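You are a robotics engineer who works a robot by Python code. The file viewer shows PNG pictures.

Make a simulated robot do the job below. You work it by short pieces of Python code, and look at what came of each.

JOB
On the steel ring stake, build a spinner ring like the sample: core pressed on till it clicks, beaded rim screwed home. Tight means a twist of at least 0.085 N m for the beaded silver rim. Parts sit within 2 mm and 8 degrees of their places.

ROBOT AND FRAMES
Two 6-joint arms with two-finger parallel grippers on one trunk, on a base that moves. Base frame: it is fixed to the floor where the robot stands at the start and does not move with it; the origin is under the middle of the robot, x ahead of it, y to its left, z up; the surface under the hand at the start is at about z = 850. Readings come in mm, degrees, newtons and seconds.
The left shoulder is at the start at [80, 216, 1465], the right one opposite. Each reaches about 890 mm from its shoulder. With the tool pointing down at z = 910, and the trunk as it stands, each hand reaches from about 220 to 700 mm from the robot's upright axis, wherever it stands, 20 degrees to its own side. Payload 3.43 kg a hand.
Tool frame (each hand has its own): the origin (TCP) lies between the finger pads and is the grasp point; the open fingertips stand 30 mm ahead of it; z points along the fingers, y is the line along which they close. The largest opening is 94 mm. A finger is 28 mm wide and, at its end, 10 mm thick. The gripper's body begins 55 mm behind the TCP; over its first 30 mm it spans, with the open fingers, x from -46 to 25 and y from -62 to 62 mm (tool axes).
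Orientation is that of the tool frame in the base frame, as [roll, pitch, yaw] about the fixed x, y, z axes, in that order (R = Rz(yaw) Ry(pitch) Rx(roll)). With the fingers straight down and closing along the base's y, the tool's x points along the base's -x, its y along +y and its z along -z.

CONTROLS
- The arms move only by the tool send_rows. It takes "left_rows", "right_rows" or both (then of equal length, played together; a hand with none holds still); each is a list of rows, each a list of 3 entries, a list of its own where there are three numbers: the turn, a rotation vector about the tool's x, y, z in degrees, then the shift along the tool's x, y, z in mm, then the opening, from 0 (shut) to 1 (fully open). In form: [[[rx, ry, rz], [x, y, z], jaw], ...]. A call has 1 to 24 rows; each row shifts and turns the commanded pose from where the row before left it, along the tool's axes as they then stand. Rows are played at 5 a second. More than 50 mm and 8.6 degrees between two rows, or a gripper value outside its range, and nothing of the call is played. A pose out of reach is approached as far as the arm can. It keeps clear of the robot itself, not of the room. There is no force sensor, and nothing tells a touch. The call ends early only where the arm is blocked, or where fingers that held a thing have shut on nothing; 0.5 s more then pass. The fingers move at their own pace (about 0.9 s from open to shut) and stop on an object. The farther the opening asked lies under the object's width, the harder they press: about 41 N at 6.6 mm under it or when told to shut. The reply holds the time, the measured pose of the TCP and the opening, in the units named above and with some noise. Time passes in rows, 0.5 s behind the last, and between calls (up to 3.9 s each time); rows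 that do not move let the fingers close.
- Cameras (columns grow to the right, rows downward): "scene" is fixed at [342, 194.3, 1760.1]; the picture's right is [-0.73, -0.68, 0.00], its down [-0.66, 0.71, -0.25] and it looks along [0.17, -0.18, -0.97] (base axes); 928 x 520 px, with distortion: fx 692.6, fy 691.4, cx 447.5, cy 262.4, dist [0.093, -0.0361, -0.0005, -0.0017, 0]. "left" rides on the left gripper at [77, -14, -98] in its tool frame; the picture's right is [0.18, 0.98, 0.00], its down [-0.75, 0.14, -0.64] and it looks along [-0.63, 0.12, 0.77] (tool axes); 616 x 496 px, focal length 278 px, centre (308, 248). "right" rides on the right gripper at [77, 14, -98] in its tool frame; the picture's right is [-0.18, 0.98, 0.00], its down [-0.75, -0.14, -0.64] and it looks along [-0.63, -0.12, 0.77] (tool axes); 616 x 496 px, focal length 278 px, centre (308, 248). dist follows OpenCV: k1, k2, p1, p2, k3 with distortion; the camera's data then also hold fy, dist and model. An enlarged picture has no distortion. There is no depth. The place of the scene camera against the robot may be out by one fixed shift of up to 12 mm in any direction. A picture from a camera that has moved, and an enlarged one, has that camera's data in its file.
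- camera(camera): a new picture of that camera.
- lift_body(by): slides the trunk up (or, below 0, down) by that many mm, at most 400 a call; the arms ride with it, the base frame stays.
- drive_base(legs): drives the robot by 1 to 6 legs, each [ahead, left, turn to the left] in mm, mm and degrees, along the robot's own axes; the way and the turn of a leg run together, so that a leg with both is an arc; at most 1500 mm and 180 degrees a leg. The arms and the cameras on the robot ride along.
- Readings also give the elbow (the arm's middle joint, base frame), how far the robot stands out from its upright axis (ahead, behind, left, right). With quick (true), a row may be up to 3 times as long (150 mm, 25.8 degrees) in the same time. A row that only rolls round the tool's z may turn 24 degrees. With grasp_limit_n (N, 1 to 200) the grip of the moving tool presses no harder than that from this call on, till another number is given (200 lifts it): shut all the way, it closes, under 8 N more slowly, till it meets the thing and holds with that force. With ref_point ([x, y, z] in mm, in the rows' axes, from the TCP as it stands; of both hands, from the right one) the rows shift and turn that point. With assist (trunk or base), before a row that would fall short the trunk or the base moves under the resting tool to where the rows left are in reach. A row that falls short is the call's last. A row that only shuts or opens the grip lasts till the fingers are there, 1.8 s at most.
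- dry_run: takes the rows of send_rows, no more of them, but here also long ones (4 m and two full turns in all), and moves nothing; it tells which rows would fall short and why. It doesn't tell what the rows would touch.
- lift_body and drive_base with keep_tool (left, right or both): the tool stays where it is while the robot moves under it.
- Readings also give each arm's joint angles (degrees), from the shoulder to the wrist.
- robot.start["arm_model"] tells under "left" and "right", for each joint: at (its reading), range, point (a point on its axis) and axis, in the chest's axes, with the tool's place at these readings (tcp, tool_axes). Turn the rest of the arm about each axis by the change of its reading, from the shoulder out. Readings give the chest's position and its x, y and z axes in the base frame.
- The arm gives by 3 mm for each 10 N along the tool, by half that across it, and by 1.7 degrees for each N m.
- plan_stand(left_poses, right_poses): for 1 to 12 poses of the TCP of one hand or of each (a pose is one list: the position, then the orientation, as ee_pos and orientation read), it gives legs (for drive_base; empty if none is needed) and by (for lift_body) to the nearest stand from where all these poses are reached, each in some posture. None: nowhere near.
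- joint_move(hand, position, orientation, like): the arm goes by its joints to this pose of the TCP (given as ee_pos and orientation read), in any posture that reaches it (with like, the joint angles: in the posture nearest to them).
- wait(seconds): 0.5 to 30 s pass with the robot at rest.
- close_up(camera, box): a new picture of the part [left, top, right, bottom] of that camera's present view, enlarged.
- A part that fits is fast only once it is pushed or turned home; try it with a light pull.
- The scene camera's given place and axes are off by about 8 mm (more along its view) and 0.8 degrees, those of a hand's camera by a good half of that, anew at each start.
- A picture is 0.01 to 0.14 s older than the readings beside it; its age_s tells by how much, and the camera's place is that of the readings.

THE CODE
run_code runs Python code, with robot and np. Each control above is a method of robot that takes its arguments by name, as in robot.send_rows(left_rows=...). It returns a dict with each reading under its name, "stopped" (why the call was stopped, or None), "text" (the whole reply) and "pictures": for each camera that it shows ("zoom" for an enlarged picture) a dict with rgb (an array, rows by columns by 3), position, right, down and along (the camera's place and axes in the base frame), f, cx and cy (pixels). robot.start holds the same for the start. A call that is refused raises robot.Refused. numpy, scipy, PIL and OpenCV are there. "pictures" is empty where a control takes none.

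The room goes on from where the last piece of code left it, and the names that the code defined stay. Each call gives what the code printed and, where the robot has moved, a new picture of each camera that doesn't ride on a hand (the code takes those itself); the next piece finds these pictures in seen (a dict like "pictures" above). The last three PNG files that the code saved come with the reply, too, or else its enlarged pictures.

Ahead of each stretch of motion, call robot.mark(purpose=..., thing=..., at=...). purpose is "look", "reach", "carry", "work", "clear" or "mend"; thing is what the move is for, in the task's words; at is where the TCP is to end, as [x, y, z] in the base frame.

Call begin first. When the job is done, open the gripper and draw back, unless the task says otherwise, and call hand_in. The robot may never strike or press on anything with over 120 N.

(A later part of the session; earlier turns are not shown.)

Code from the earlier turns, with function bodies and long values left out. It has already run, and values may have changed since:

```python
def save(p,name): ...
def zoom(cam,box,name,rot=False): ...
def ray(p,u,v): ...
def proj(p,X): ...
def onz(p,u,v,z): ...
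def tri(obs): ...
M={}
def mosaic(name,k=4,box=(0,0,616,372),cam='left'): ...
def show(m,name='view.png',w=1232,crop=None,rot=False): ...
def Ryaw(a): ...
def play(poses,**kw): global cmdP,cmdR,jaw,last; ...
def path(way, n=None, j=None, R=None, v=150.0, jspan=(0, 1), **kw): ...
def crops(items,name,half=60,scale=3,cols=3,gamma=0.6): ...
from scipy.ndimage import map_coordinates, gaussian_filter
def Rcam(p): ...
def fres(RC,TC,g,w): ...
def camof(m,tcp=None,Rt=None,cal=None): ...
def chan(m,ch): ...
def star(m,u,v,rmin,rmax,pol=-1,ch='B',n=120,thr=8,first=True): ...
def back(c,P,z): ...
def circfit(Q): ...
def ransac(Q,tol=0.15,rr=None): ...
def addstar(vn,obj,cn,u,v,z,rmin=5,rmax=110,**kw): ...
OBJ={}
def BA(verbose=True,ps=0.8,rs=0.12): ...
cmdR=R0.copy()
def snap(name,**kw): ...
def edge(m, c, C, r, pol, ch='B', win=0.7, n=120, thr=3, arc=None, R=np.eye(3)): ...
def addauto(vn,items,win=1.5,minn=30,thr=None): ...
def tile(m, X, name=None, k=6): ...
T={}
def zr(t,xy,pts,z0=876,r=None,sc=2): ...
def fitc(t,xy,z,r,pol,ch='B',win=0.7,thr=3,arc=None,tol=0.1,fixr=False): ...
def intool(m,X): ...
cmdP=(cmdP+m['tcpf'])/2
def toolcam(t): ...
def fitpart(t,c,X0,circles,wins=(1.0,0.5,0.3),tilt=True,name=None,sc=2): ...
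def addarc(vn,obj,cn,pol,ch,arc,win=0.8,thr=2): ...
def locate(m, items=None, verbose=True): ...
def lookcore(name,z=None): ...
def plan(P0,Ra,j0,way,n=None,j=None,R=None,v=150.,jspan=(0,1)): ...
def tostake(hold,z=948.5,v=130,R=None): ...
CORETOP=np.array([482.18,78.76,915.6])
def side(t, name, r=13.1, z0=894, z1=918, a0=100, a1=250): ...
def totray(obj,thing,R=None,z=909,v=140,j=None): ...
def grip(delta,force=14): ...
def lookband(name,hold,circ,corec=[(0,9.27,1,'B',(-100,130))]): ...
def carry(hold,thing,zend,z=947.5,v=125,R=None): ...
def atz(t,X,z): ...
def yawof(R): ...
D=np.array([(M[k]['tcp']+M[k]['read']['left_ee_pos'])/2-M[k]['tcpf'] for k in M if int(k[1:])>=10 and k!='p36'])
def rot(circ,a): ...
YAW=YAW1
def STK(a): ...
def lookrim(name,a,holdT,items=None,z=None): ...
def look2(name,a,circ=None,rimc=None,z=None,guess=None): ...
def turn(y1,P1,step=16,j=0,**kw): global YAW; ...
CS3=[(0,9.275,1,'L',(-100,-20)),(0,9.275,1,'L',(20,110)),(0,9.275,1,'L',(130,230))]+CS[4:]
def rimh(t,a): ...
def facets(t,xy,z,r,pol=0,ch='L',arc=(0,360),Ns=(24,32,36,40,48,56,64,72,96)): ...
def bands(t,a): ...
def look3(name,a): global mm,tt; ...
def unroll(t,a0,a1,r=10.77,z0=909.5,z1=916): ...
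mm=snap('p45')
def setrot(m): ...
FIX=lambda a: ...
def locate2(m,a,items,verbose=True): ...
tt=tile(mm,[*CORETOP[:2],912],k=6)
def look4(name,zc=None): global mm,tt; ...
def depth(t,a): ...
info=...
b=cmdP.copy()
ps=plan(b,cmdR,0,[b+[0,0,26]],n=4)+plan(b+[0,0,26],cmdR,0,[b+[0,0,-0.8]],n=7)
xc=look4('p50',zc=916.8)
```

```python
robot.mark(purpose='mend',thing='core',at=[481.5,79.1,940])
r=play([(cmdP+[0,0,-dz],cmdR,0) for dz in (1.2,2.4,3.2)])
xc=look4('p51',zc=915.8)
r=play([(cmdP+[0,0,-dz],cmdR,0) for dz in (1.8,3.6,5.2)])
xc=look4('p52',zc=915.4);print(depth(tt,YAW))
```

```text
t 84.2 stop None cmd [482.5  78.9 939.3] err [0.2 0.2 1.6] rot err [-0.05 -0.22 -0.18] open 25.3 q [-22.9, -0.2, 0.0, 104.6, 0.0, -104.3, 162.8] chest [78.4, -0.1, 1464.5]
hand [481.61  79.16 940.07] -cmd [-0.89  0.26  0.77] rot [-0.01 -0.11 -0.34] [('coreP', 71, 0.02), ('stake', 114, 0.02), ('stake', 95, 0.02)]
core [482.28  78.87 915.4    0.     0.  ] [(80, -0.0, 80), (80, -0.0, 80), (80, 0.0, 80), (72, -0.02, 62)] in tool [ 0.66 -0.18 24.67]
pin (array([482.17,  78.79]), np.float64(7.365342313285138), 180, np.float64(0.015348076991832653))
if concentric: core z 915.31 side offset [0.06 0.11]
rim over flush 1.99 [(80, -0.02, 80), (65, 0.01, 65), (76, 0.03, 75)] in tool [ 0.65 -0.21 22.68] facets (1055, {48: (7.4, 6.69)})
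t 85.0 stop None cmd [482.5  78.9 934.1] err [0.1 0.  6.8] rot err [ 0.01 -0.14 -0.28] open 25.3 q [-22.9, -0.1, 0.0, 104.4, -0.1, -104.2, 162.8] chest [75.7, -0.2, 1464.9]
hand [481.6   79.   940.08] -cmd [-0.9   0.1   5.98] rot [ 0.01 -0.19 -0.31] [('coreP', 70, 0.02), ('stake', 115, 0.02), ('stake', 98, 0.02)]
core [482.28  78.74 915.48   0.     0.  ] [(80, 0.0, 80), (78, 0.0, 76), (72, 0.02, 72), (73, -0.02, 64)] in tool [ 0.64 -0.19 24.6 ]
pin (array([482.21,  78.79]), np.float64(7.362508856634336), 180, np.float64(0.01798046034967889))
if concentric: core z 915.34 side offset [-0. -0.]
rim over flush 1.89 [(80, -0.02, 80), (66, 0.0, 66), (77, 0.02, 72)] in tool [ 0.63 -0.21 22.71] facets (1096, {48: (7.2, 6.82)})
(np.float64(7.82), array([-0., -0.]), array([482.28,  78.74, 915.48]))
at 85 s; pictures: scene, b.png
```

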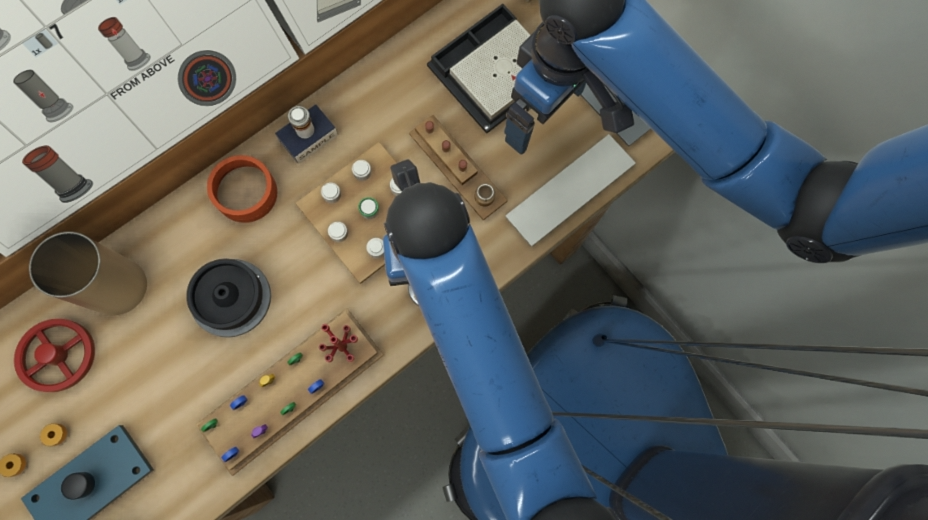

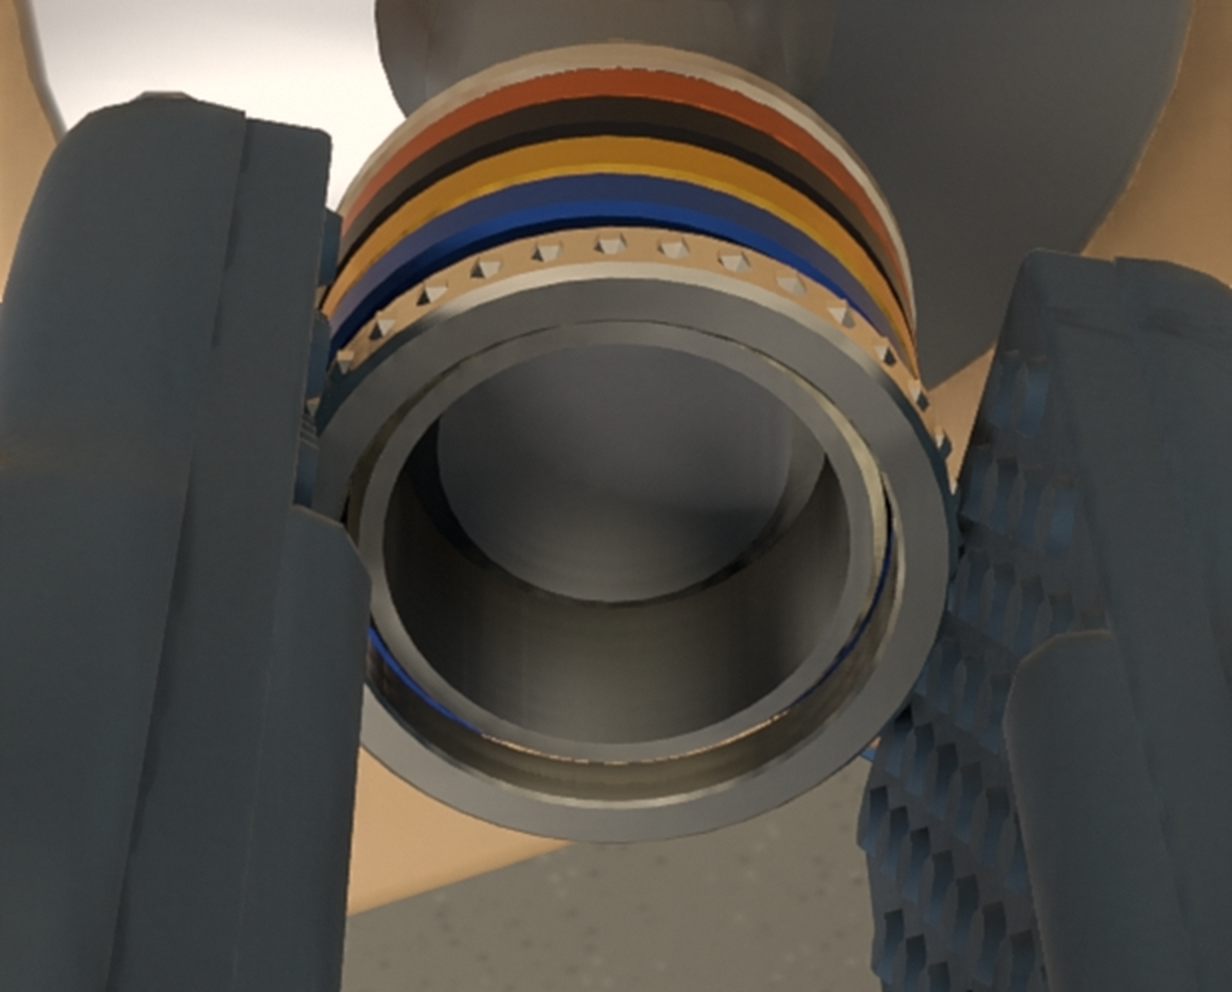

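```python
robot.mark(purpose='work',thing='core',at=[481.6,79,941])
r=play([(np.array([cmdP[0],cmdP[1]-0.1,z]),cmdR,0) for z in (935.2,937.2,939.2,940.6,941.5,942.1,942.4)])
xc=look4('p53',zc=915.7);print(depth(tt,YAW))
```

```text
t 86.6 stop None cmd [482.5  78.8 942.4] err [-0.6  1.4 -0.8] rot err [ 0.01 -0.14 -0.28] open 25.3 q [-22.8, -0.3, 0.0, 105.0, 0.1, -104.6, 162.7] chest [77.7, -0.8, 1464.6]
hand [481.02  79.45 941.29] -cmd [-1.48  0.65 -1.11] rot [-0.02 -0.11 -0.34] [('coreP', 63, 0.02), ('stake', 114, 0.02), ('stake', 101, 0.02)]
core [483.69  78.02 919.19  -0.    -0.  ] [(23, -0.04, 17), (17, -0.07, 13), (41, -0.02, 36), (11, 0.04, 11)] in tool [ 2.93 -0.6  22.11]
pin (array([482.14,  78.75]), np.float64(7.358964094717892), 173, np.float64(0.014076677641754782))
if concentric: core z 916.44 side offset [0.04 0.07]
rim over flush 2.0 [(33, 0.02, 29), (63, -0.01, 50), (25, -0.03, 21)] in tool [ 2.91 -0.69 20.11] facets (1162, {48: (7.3, 6.88)})
(np.float64(9.5), array([0.3 , 0.58]), array([483.63,  78.03, 919.08]))
at 87 s; pictures: scene, b.png
```

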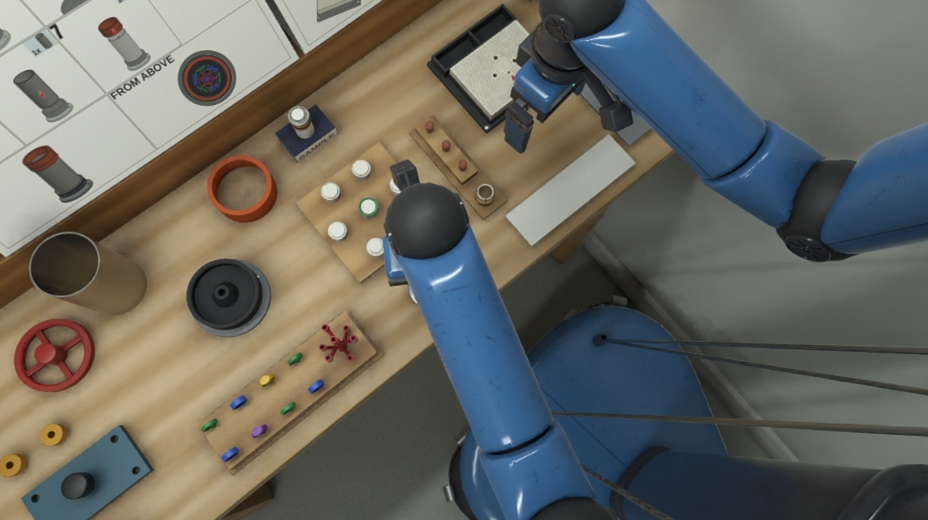

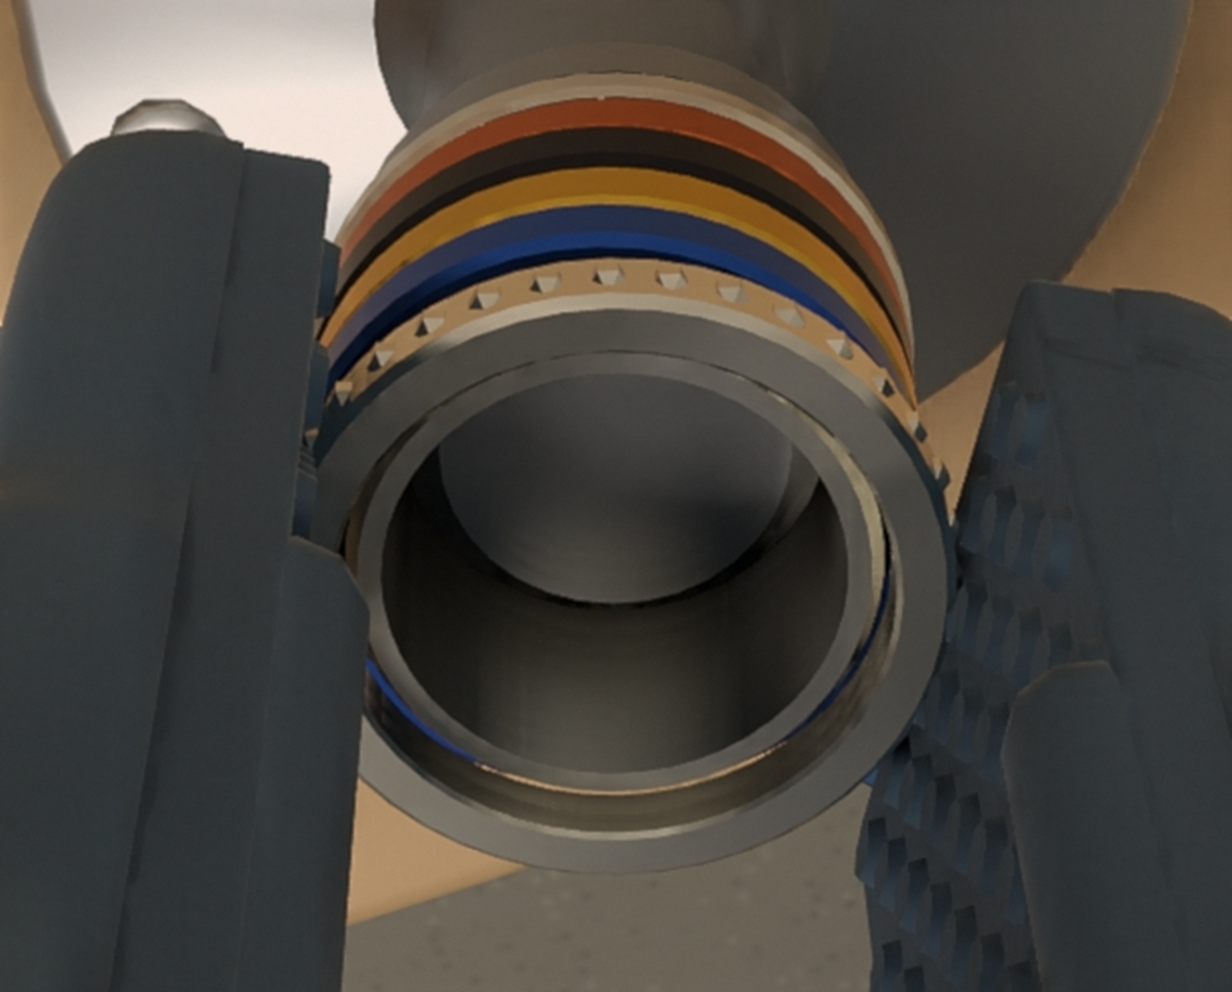

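```python
HC=np.array([0.65,-0.19,24.64])
def look5(name,held=True,zc=915.4):
    global mm,tt
    a=YAW;mm=snap(name);locate2(mm,a,FIX(a)[:-1]+[('stake','sfl',1,'L',(a+170,a+270),2),('stake','sfl',1,'L',(a+100,a+170),1.5)])
    tt=tile(mm,[*CORETOP[:2],911],'b.png');T[name]=tt;c=camof(tt)
    CC=rot([(0,9.275,0,'L',(-100,-20)),(0,9.275,0,'L',(20,110)),(0,9.275,0,'L',(130,230))]+CS3[4:],a);best=None
    for X0 in [mm['tcpf']+mm['Rtf']@HC]+[np.r_[OBJ['coreS']+d,zc] for d in([0,0],[.5,0],[-.5,0],[0,.5],[0,-.5])]:
        try: xc,info=fitpart(tt,c,X0,CC,tilt=False,wins=(0.5,0.3,0.2))
        except Exception: continue
        sc=sum(i[2] for i in info if i and abs(i[1])<0.06)
        if best is None or sc>best[0]: best=(sc,xc,info)
    _,xc,info=best;print('core',xc[:3],info,'in tool',intool(mm,xc[:3]))
    try:
        pin=fitc(tt,OBJ['stake'],907.51,7.38,-1,ch='L',arc=(-90+a,100+a),thr=1.5)
        o=c['position'];dv=(xc[:3]-o);hd=dv[:2]/np.linalg.norm(dv[:2]);s=((pin[0]-o[:2])@hd)/np.linalg.norm(dv[:2]);X=o+s*dv
        print('pin',pin[0],pin[2],'core-pin',xc[:2]-pin[0],'| if concentric: core z',round(X[2],2),'side offset',X[:2]-pin[0])
    except Exception as e: print('no pin',e)
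    RIM3=[(0,13.11,0,'L',(100,215)),(0,11.29,0,'L',(-45,90)),(-0.4,13.5,1,'RB',(110,215))];best=None
    for h in np.arange(-0.5,2.6,0.4):
        xr,i2=fitpart(tt,c,xc[:3]+[0,0,h],rot(RIM3,a),tilt=False,wins=(0.25,0.2));sc=sum(i[2] for i in i2 if i and abs(i[1])<0.06)
        if best is None or sc>best[0]: best=(sc,xr,i2)
    xr=best[1];o=c['position'];dv=xr[:3]-o;s=np.linalg.norm(xc[:2]-o[:2])/np.linalg.norm(dv[:2]);X=o+s*dv
    # bead phase in the base frame
    A=np.radians(np.arange(a+140,a+240,0.1));g=chan(tt,'RB');v=0
    for dz in(-1.5,-1.7,-1.9):
        uv=proj(c,X+np.c_[13.6*np.cos(A),13.6*np.sin(A),dz+0*A]);v=v-map_coordinates(g,[uv[:,1],uv[:,0]],order=1)
    v=(v-v.mean())*np.hanning(len(A));F={N:(v*np.exp(1j*N*A)).mean() for N in(30,32,36,40)};N=max(F,key=lambda n:abs(F[n]));ph=np.degrees(np.angle(F[N]))/N
    print('rim over flush',round(X[2]-xc[2],2),best[2],'in tool',intool(mm,X),'beads',N,'world',round(ph%(360/N),2),'tool',round((ph-a)%(360/N),2),'facets',facets(tt,xc[:2],xc[2],9.275,Ns=(48,)))
    return xc
robot.mark(purpose='mend',thing='core',at=[481.5,79.1,940])
b=cmdP.copy();e=np.array([482.65,78.45,942.3])
r=play(plan(b,cmdR,0,[e+[0,0,22]],n=4)+plan(e+[0,0,22],cmdR,0,[e],n=6))
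xc=look5('p54')
```

```text
t 88.9 stop None cmd [482.65  78.45 942.3 ] err [-0.25  1.25 -0.8 ] rot err [ 0.08 -0.06 -0.28] open 25.3 q [-22.9, -0.2, 0.0, 104.8, 0.0, -104.7, 162.8] chest [77.8, -0.5, 1464.6]
hand [481.55  78.93 941.17] -cmd [-1.1   0.48 -1.13] rot [ 0.06 -0.01 -0.33] [('coreP', 69, 0.02), ('stake', 114, 0.02), ('stake', 99, 0.02)]
core [482.18  78.68 916.5 ] [(80, 0.0, 80), (80, 0.0, 80), (80, 0.04, 80), (72, -0.04, 66)] in tool [ 0.65 -0.18 24.67]
pin [482.15  78.72] 173 core-pin [ 0.03 -0.04] | if concentric: core z 916.43 side offset [-0.01 -0.02]
rim over flush 1.98 [(79, -0.02, 79), (67, 0.01, 67), (77, 0.02, 72)] in tool [ 0.64 -0.22 22.69] beads 36 world 1.89 tool 1.89 facets (1160, {48: (6.9, 6.87)})
at 89 s; pictures: scene, b.png
```

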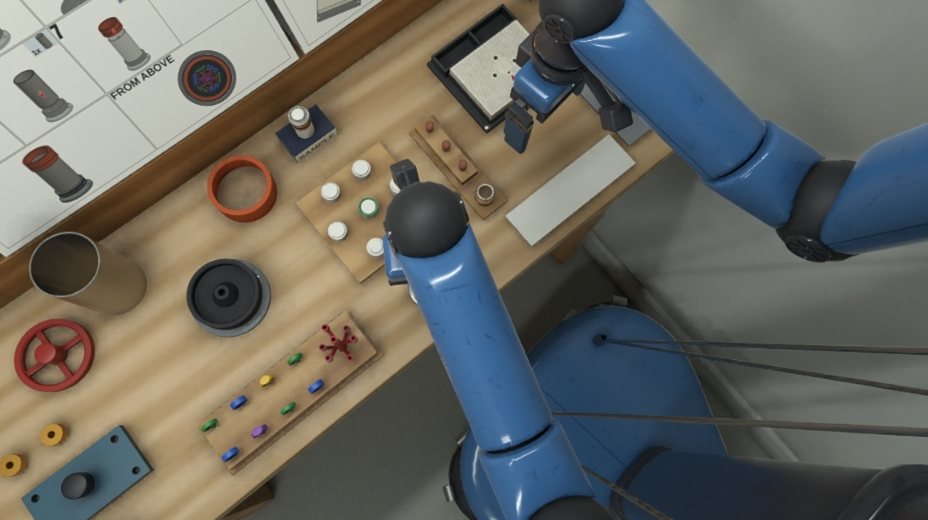

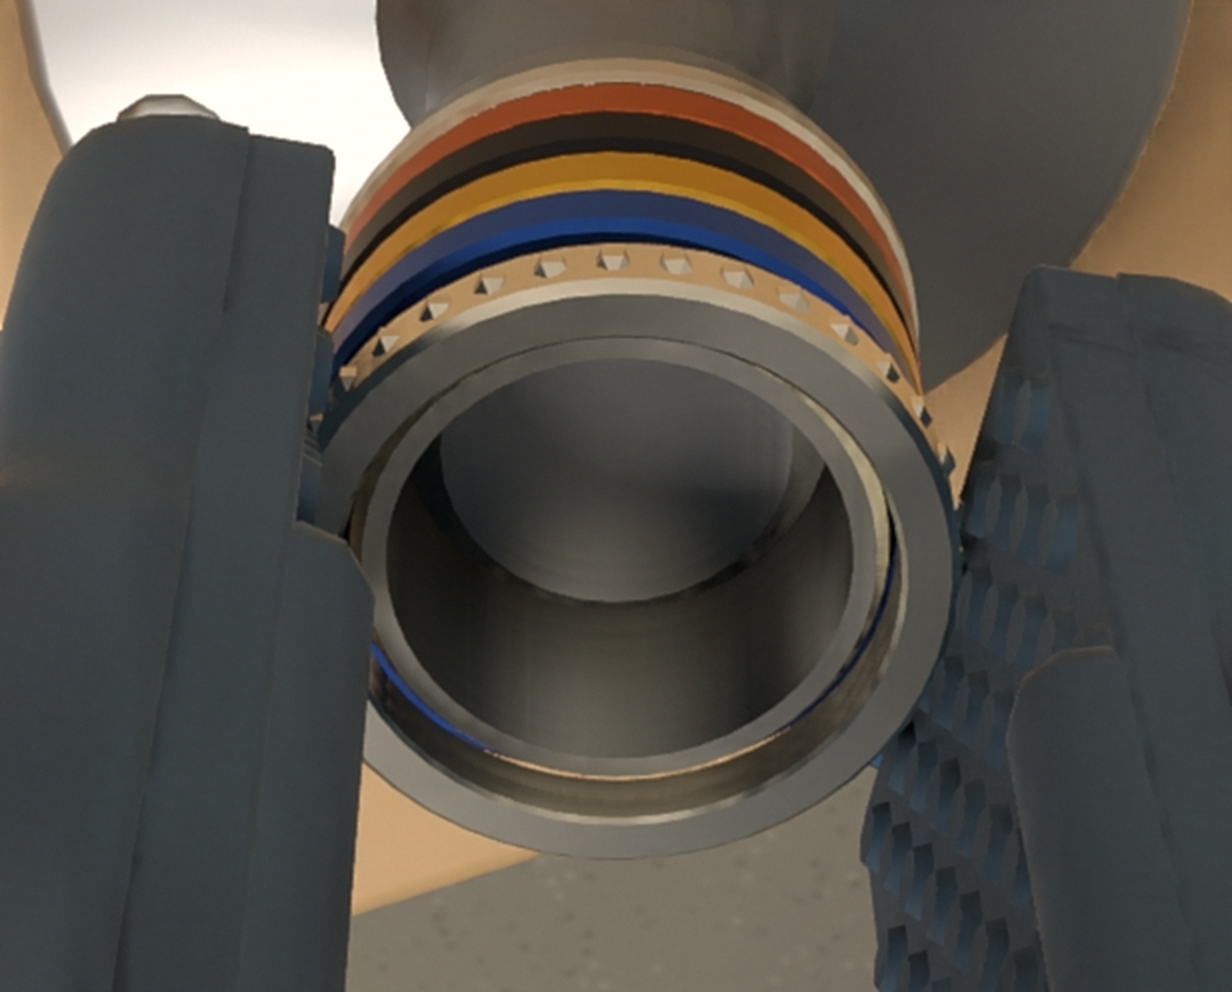

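```python
r=play([(cmdP+[0,0,-dz],cmdR,0) for dz in (1.2,3.2,5.4,7.4,8.6)])
xc=look5('p55')
b=np.array([cmdP[0],cmdP[1],938.8])
r=play([(b+[0,0,-3],cmdR,0),(b+[0,0,-1],cmdR,0),(b,cmdR,0),(b,cmdR,0.34)])
r=play([(b+[0,0,3],cmdR,0.34),(b+[0,0,5.6],cmdR,0.34)])
xc=look5('p56')
```

```text
t 90.0 stop None cmd [482.65  78.45 933.7 ] err [-0.45  0.85  7.3 ] rot err [ 0.1  -0.35 -0.28] open 25.3 q [-22.9, -0.1, 0.0, 104.4, -0.1, -104.2, 162.8] chest [76.5, -1.4, 1464.3]
hand [481.5   78.91 940.11] -cmd [-1.15  0.46  6.41] rot [ 0.09 -0.27 -0.31] [('coreP', 68, 0.02), ('stake', 114, 0.02), ('stake', 98, 0.02)]
core [482.23  78.68 915.46] [(80, 0.0, 80), (80, 0.0, 80), (73, 0.02, 73), (78, -0.02, 71)] in tool [ 0.65 -0.19 24.65]
pin [482.18  78.74] 177 core-pin [ 0.06 -0.06] | if concentric: core z 915.33 side offset [-0.01 -0.02]
rim over flush 1.96 [(79, -0.02, 79), (69, -0.0, 69), (76, 0.02, 74)] in tool [ 0.65 -0.22 22.7 ] beads 36 world 1.96 tool 1.96 facets (1113, {48: (6.1, 6.75)})
t 91.3 stop None cmd [482.65  78.45 938.8 ] err [ 0.75  0.25 -0.3 ] rot err [ 0.08 -0.06 -0.28] open 31.3 q [-23.0, -0.3, 0.0, 104.4, -0.1, -104.0, 162.8] chest [78.9, -0.2, 1464.3]
t 92.0 stop None cmd [482.65  78.45 944.4 ] err [-0.15  0.45 -0.2 ] rot err [ 0.01 -0.14 -0.28] open 31.3 q [-23.1, -0.2, 0.0, 105.3, -0.1, -105.0, 163.0] chest [78.6, -0.1, 1464.5]
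hand [481.25  78.41 943.47] -cmd [-1.4  -0.04 -0.93] rot [ 0.01 -0.16 -0.35] [('coreP', 74, 0.02), ('stake', 115, 0.02), ('stake', 97, 0.02)]
core [482.21  78.73 915.49] [(80, -0.0, 80), (80, 0.0, 80), (80, 0.0, 80), (72, 0.0, 66)] in tool [ 0.48 -0.81 27.98]
pin [482.16  78.78] 180 core-pin [ 0.05 -0.05] | if concentric: core z 915.38 side offset [-0.01 -0.01]
rim over flush 2.01 [(79, -0.02, 79), (64, 0.0, 64), (78, 0.02, 76)] in tool [ 0.48 -0.84 25.98] beads 36 world 1.79 tool 1.79 facets (1144, {48: (8.0, 6.9)})
at 92 s; pictures: scene, b.png
```

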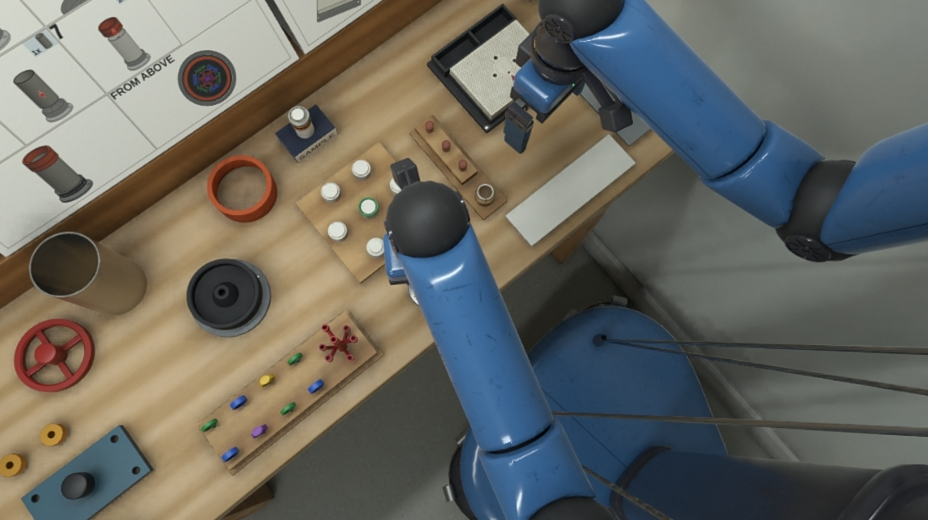

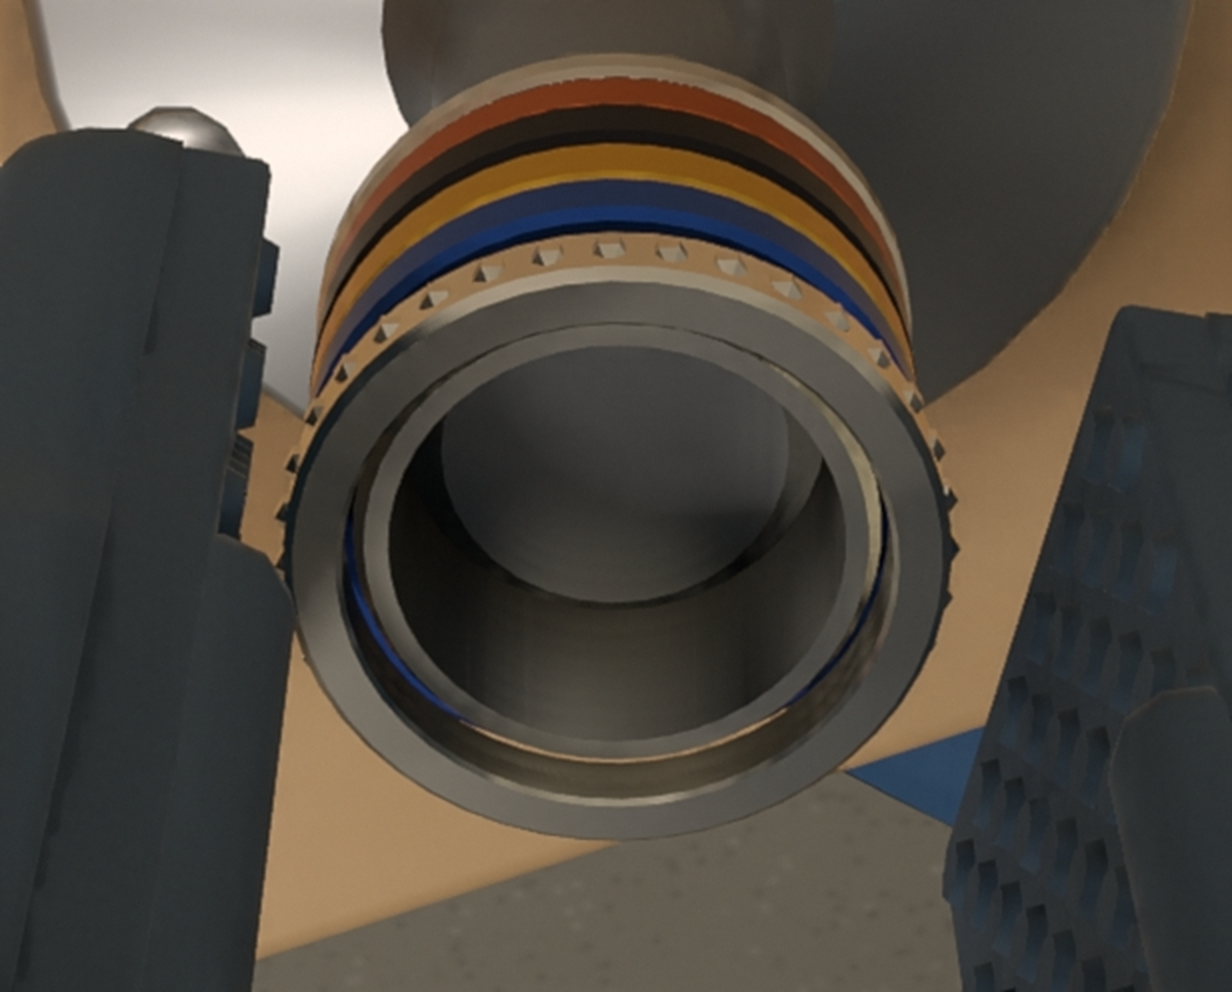

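```python
e140=(np.exp(1j*np.radians(140))-1)
Dd=[]
for k in ['p45','p46','p47','p48','p49','p50','p51','p52','p53','p54','p55','p56']:
    m_=M[k];e=e140*(0.85+0.2j);Dd.append(m_['tcpf']-((m_['tcp']-2*np.array([e.real,e.imag,0]))+m_['read']['left_ee_pos'])/2)
d=np.mean(Dd,0)+D.mean(0);print(d,np.std(Dd,0),'e0',(d[0]+1j*d[1])/e140)
robot.mark(purpose='reach',thing='beaded silver rim',at=[481.4,79.1,943.5])
r=play([(cmdP+[0.1,0.45,0.1],cmdR,0.34)])
xc=look5('p57')
```

```text
[-1.43 -0.34 -0.14] [0.37 0.38 0.29] e0 (0.6532551985802426+0.43285578890471577j)
t 92.5 stop None cmd [482.75  78.9  944.5 ] err [-0.25  0.5   0.5 ] rot err [ 0.08 -0.06 -0.28] open 31.3 q [-22.9, -0.1, 0.0, 105.2, -0.1, -105.0, 162.8] chest [78.4, -0.1, 1464.5]
hand [481.92  79.05 943.16] -cmd [-0.83  0.15 -1.34] rot [ 0.09 -0.05 -0.31] [('coreP', 76, 0.02), ('stake', 114, 0.02), ('stake', 101, 0.02)]
core [482.25  78.68 915.51] [(80, -0.0, 80), (80, 0.0, 80), (80, 0.0, 80), (76, -0.01, 69)] in tool [ 0.5   0.12 27.65]
pin [482.18  78.74] 180 core-pin [ 0.07 -0.06] | if concentric: core z 915.37 side offset [-0.01 -0.02]
rim over flush 2.0 [(79, -0.02, 79), (63, 0.0, 63), (78, 0.02, 76)] in tool [ 0.49  0.08 25.65] beads 36 world 1.85 tool 1.85 facets (1138, {48: (7.7, 6.89)})
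at 93 s; pictures: scene, b.png
```

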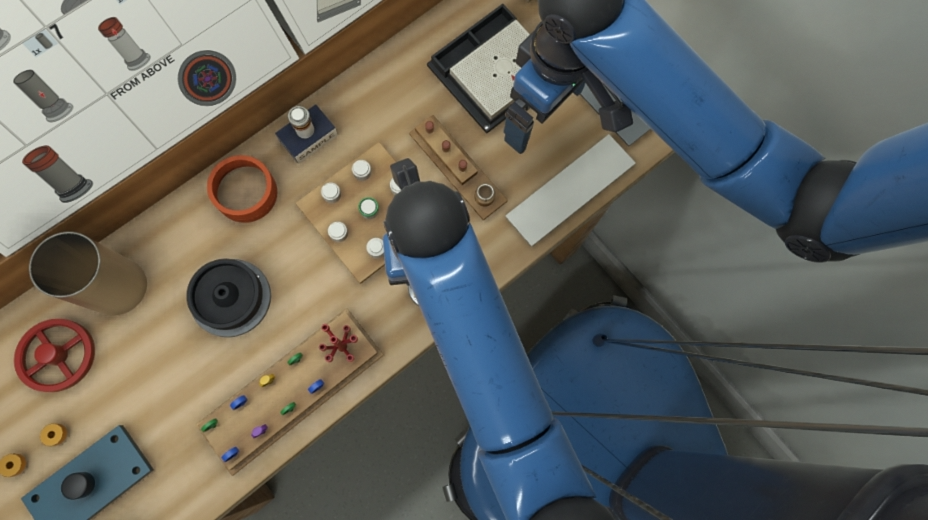

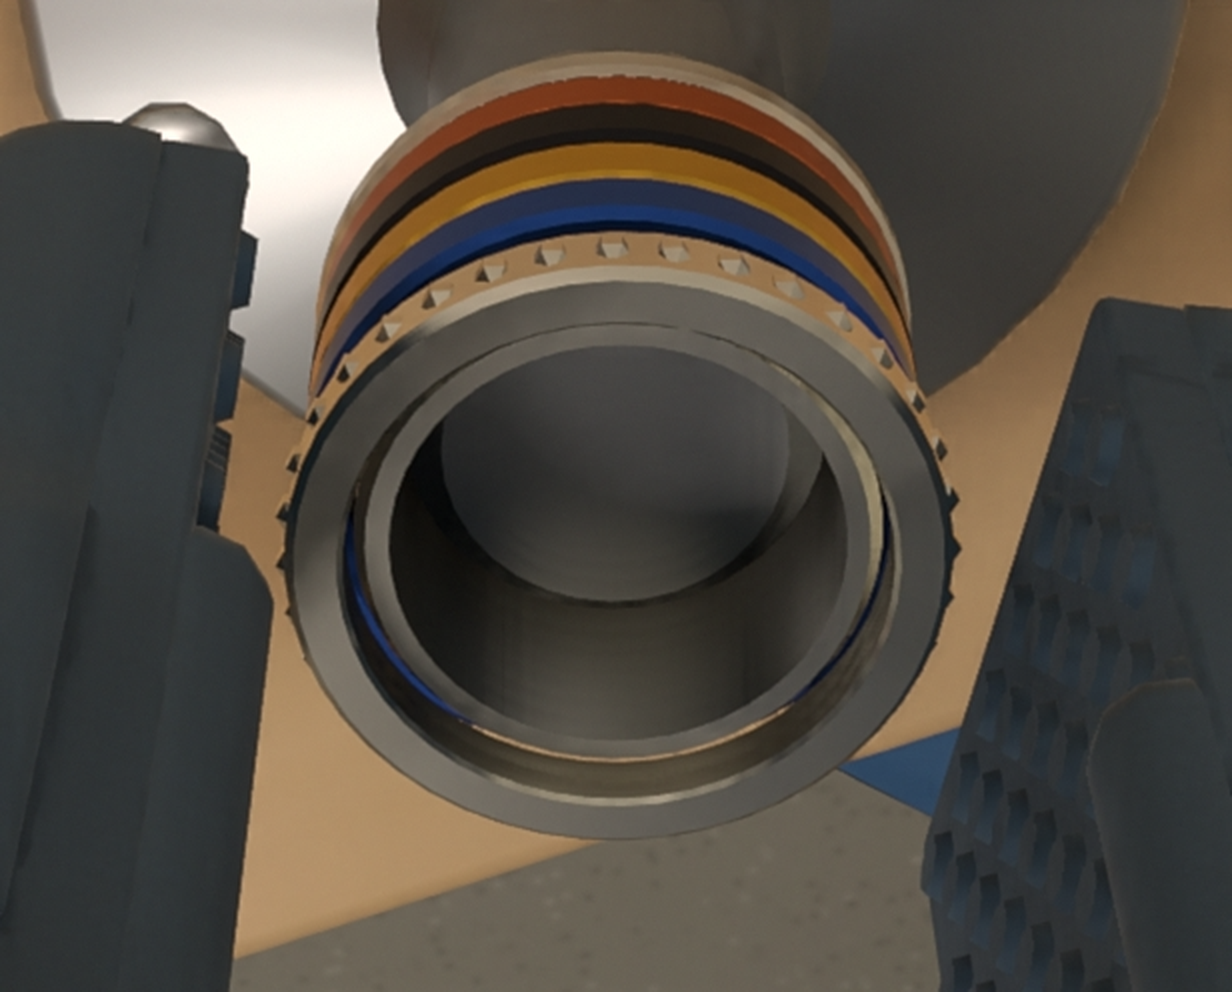

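```python
b=cmdP+[-0.12,-0.05,0]
r=play([(b,cmdR,0.34),(b,cmdR,0.0)],grasp_limit_n=7.5)
HC=np.array([0.6,-0.18,27.65])
xc=look5('p58')
```

```text
t 94.2 stop None cmd [482.63  78.85 944.5 ] err [-0.03  0.15  0.9 ] rot err [ 0.   -0.   -0.28] open 25.7 q [-22.9, 0.0, 0.0, 105.1, 0.0, -105.1, 162.9] chest [78.6, 0.5, 1465.4]
hand [481.97  78.65 943.63] -cmd [-0.66 -0.2  -0.87] rot [ 0.02  0.03 -0.31] [('coreP', 79, 0.02), ('stake', 115, 0.02), ('stake', 96, 0.02)]
core [482.25  78.69 915.51] [(80, -0.0, 80), (80, -0.0, 80), (80, 0.0, 80), (77, -0.0, 67)] in tool [ 0.21 -0.21 28.12]
pin [482.18  78.74] 178 core-pin [ 0.07 -0.06] | if concentric: core z 915.36 side offset [-0.01 -0.01]
rim over flush 2.0 [(79, -0.02, 79), (66, 0.0, 65), (78, 0.02, 70)] in tool [ 0.2  -0.24 26.12] beads 36 world 1.84 tool 1.84 facets (1026, {48: (7.2, 6.86)})
at 94 s; pictures: scene, b.png
```

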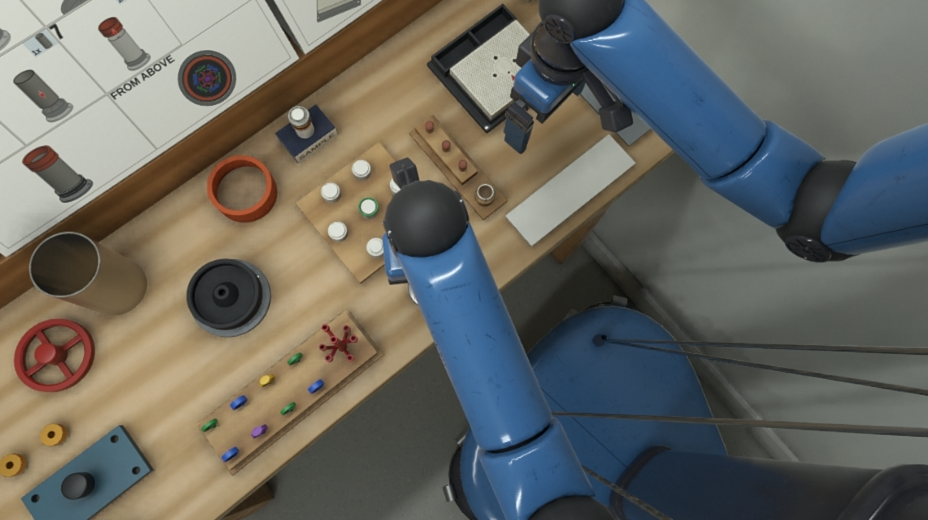

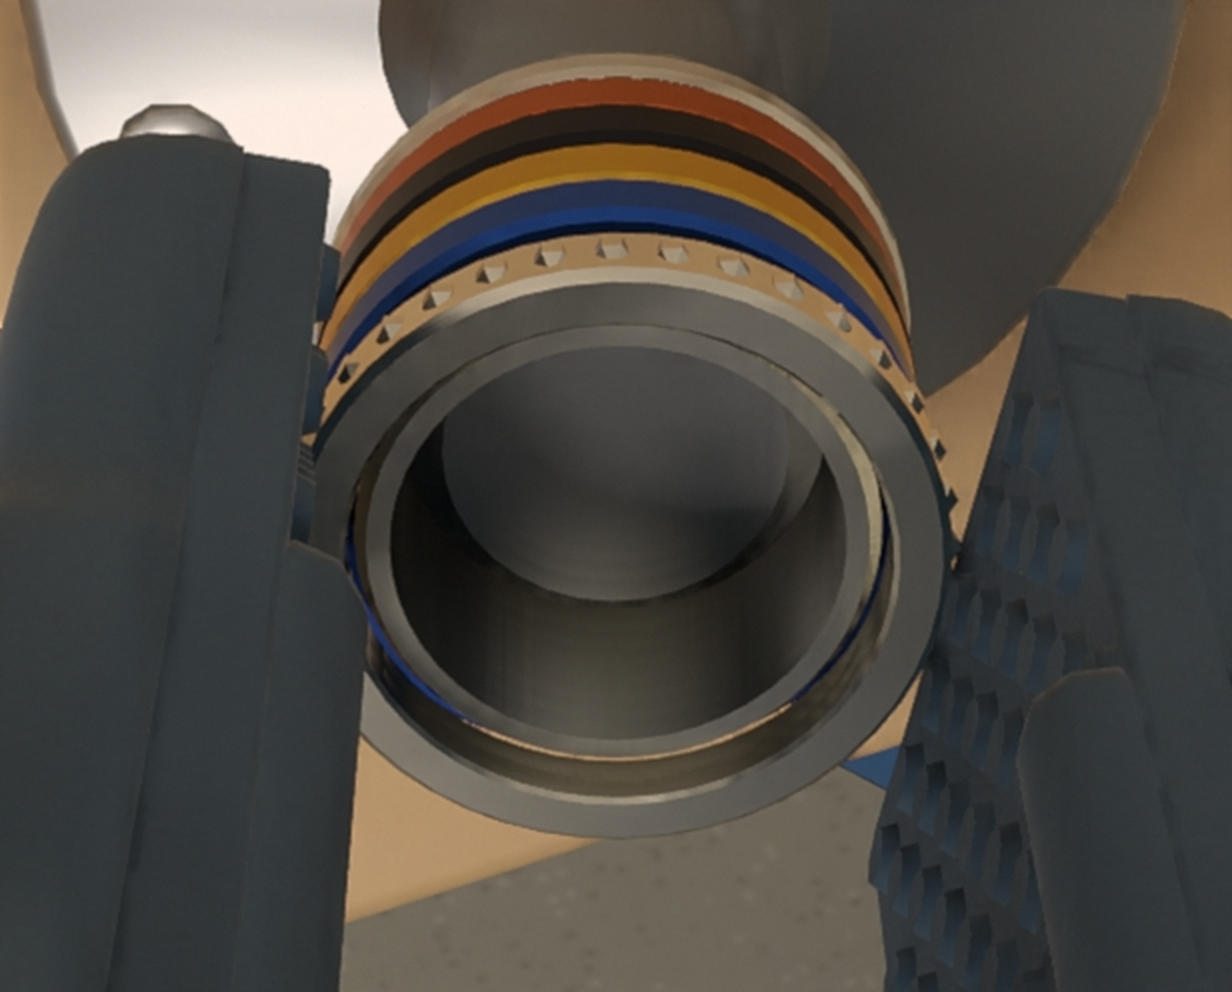

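```python
robot.mark(purpose='work',thing='beaded silver rim',at=[482.5,78.9,941.6])
r=play([(cmdP+[-0.1,0,-0.8],cmdR,0)])
r=turn(37,cmdP+[0,0,-0.4],step=13)
xc=look5('p59')
```

```text
t 94.6 stop None cmd [482.53  78.85 943.7 ] err [-0.03  0.15  1.7 ] rot err [-0.06 -0.08 -0.28] open 25.7 q [-22.9, -0.1, 0.0, 105.3, 0.1, -105.0, 162.8] chest [78.9, 0.2, 1465.4]
t 96.8 stop None cmd [482.53  78.85 943.3 ] err [-0.43 -0.75 -0.1 ] rot err [-0.    0.   -0.08] open 25.7 q [-23.0, -0.1, 0.0, 105.2, 0.0, -105.0, 60.1] chest [78.3, 0.5, 1465.4]
hand [482.17  79.07 943.06] -cmd [-0.36  0.22 -0.24] rot [ 0.    0.01 -0.08] [('blackP', 92, 0.05), ('blueP', 66, 0.05), ('greenP', 119, 0.04), ('orangeP', 100, 0.06), ('rimP', 73, 0.03), ('stake', 115, 0.02), ('stake', 120, 0.02)]
core [482.09  78.79 915.22] [(80, 0.0, 80), (80, -0.0, 80), (76, -0.0, 76), (71, -0.0, 66)] in tool [ 0.23 -0.18 27.84]
pin [482.04  78.72] 149 core-pin [0.05 0.07] | if concentric: core z 915.36 side offset [-0.01  0.  ]
rim over flush 1.79 [(72, -0.0, 72), (68, 0.0, 68), (77, -0.0, 77)] in tool [ 0.22 -0.21 26.04] beads 36 world 9.27 tool 2.27 facets (1388, {48: (7.0, 6.76)})
at 97 s; pictures: scene, b.png
```

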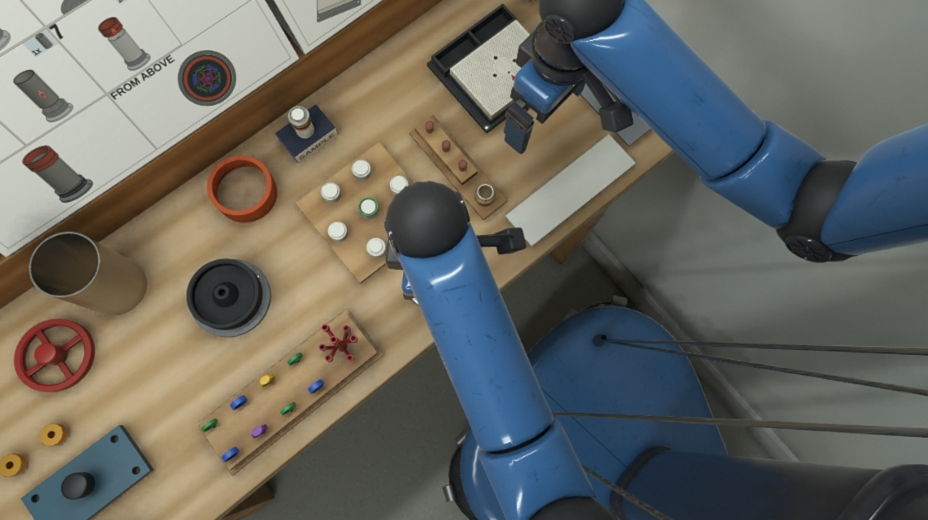

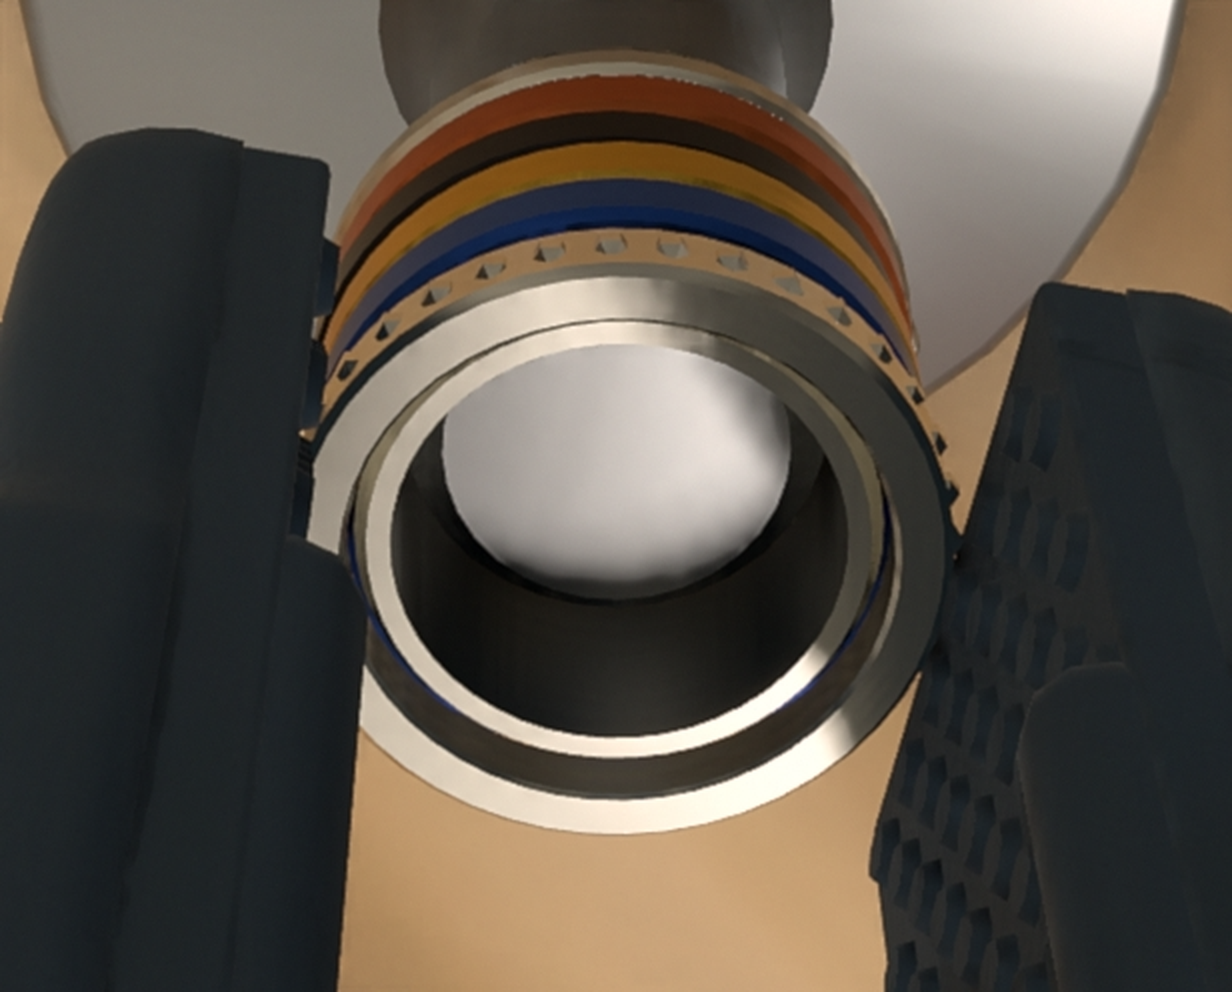

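```python
r=turn(-187,cmdP+[0.15,0.0,-0.55],step=16)
xc=look5('p60')
```

```text
t 100.1 stop None cmd [482.68  78.85 942.75] err [-0.68 -0.25 -0.05] rot err [ 0.05 -0.41 -0.28] open 25.7 q [-23.1, -0.5, 0.0, 105.5, -0.2, -104.6, -164.1] chest [78.9, 0.5, 1465.4]
hand [480.72  78.67 942.54] -cmd [-1.96 -0.18 -0.21] rot [ 0.04 -0.4  -0.18] [('rimP', 51, 0.02), ('stake', 115, 0.02), ('stake', 119, 0.02)]
core [481.74  78.83 915.88] [(80, 0.0, 80), (46, -0.01, 46), (24, -0.13, 24), (69, 0.01, 62)] in tool [ 0.8  -0.24 26.67]
pin [482.15  78.78] 155 core-pin [-0.42  0.05] | if concentric: core z 916.56 side offset [-0.01  0.09]
rim over flush 1.59 [(76, -0.03, 76), (44, 0.01, 44), (78, 0.02, 77)] in tool [ 0.82 -0.23 25.08] beads 36 world 5.47 tool 2.47 facets (676, {48: (6.1, 4.12)})
at 100 s; pictures: scene, b.png
```

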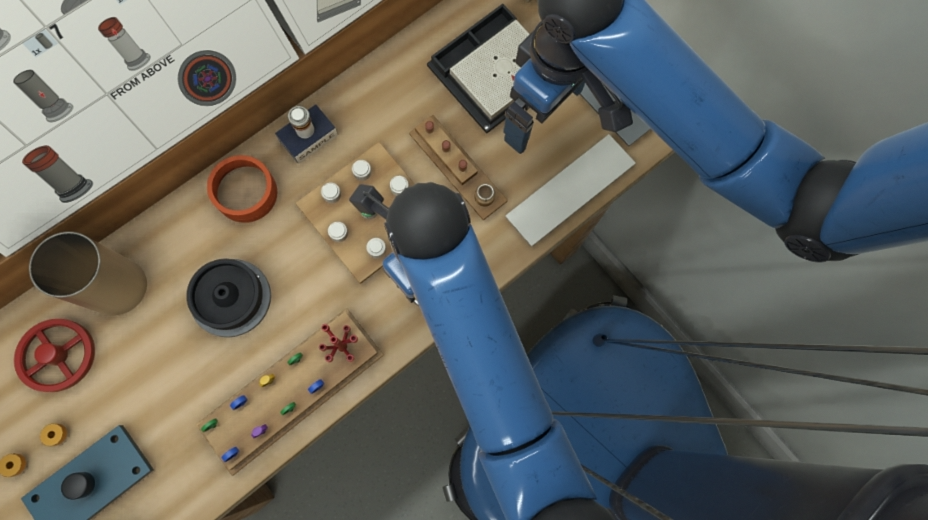

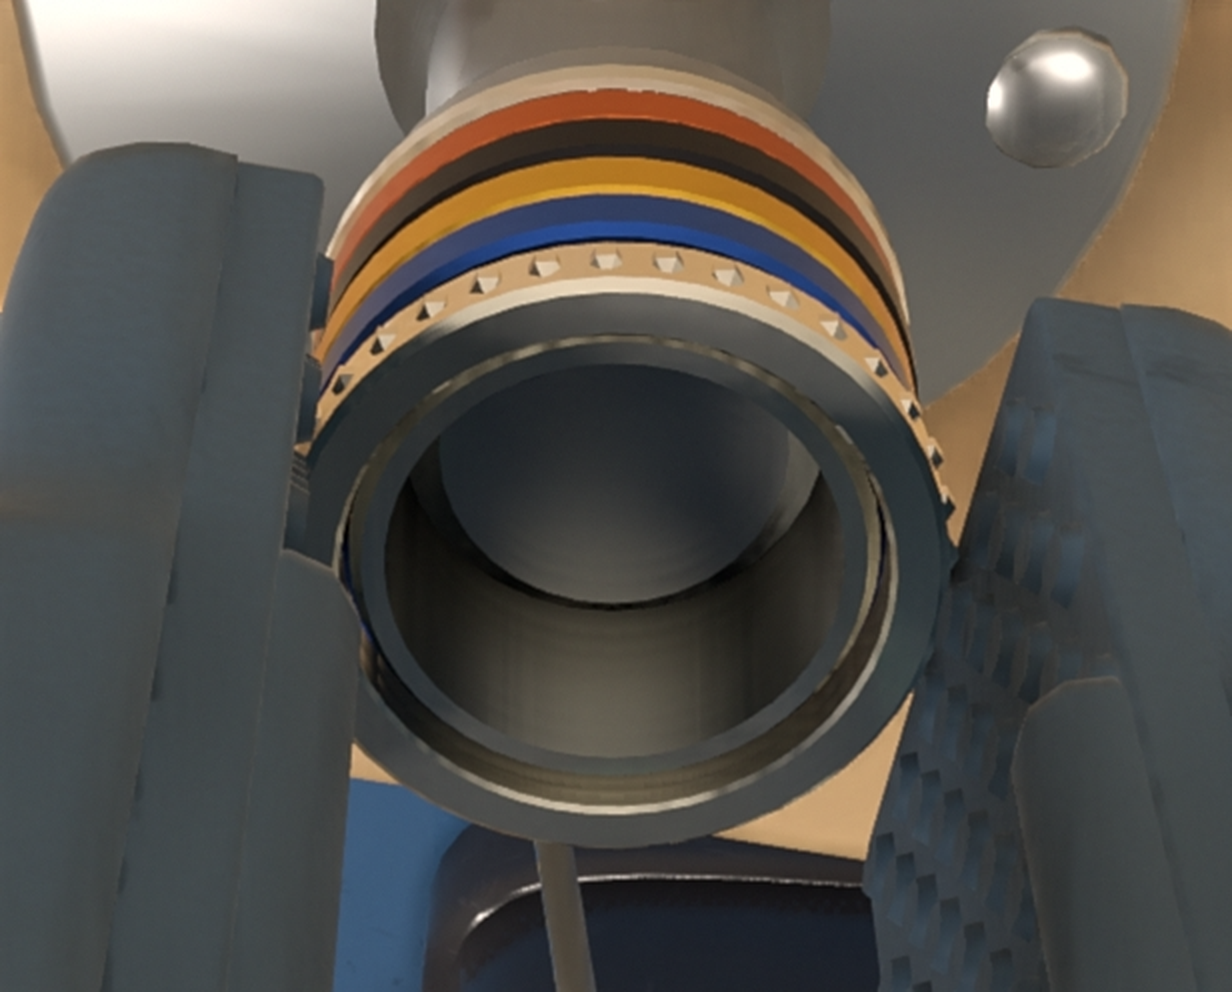

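```python
ECC=0.73-0.1j;CEN=482.83+78.71j
def cxy(a):
    v=CEN-np.exp(1j*np.radians(a))*ECC;return np.array([v.real,v.imag])
def turnc(y1,z1,step=16,j=0,**kw):
    global YAW
    n=int(np.ceil(abs(y1-YAW)/step))+1;w=np.ones(n);w[0]=w[-1]=0.5;e=np.cumsum(w)/w.sum()
    d0=cmdP[:2]-cxy(YAW)
    r=play([(np.r_[cxy(YAW+(y1-YAW)*u)+d0*max(0,1-abs(y1-YAW)*u/200),cmdP[2]+(z1-cmdP[2])*u],Ryaw(YAW+(y1-YAW)*u),j) for u in e],**kw)
    YAW=y1;return r
robot.mark(purpose='mend',thing='core',at=[482,78.8,942.9])
r=play(plan(cmdP,cmdR,0,[np.r_[cxy(YAW),965]],n=4),grasp_limit_n=35)
r=turnc(140,965,step=22)
r=play(plan(cmdP,cmdR,0,[np.r_[cxy(YAW),945.3]],n=6))
HC=np.array([0.22,-0.18,27.5])
xc=look5('p61')
```

```text
t 101.1 stop None cmd [483.54  78.52 965.  ] err [-0.64  1.18 -1.9 ] rot err [ 0.04  0.3  -0.38] open 25.7 q [-22.9, 0.5, 0.0, 108.2, 0.1, -108.9, -164.2] chest [78.9, 0.5, 1465.4]
t 104.8 stop None cmd [483.32  78.16 965.  ] err [-0.22 -0.56  1.4 ] rot err [-0.01  0.14 -0.08] open 25.7 q [-23.1, 0.5, 0.0, 108.4, 0.1, -108.8, 163.2] chest [78.9, 0.5, 1465.4]
t 106.3 stop None cmd [483.32  78.16 945.3 ] err [0.28 1.44 0.7 ] rot err [-0.08  0.06 -0.18] open 25.7 q [-22.8, -0.1, 0.0, 105.3, 0.1, -105.3, 162.7] chest [78.8, 0.4, 1465.4]
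hand [482.06  79.63 944.39] -cmd [-1.27  1.46 -0.91] rot [-0.11  0.08 -0.3 ] [('coreP', 73, 0.02), ('stake', 115, 0.02), ('stake', 97, 0.02)]
core [482.9   79.13 917.8 ] [(80, -0.0, 80), (68, -0.02, 68), None, (64, 0.0, 54)] in tool [ 0.96 -0.22 26.58]
pin [482.19  78.79] 178 core-pin [0.71 0.34] | if concentric: core z 917.05 side offset [0.29 0.56]
rim over flush 2.18 [(71, -0.02, 69), None, (74, 0.02, 71)] in tool [ 0.93 -0.35 24.4 ] beads 36 world 1.78 tool 1.78 facets (1069, {48: (7.5, 0.87)})
at 106 s; pictures: scene, b.png
```

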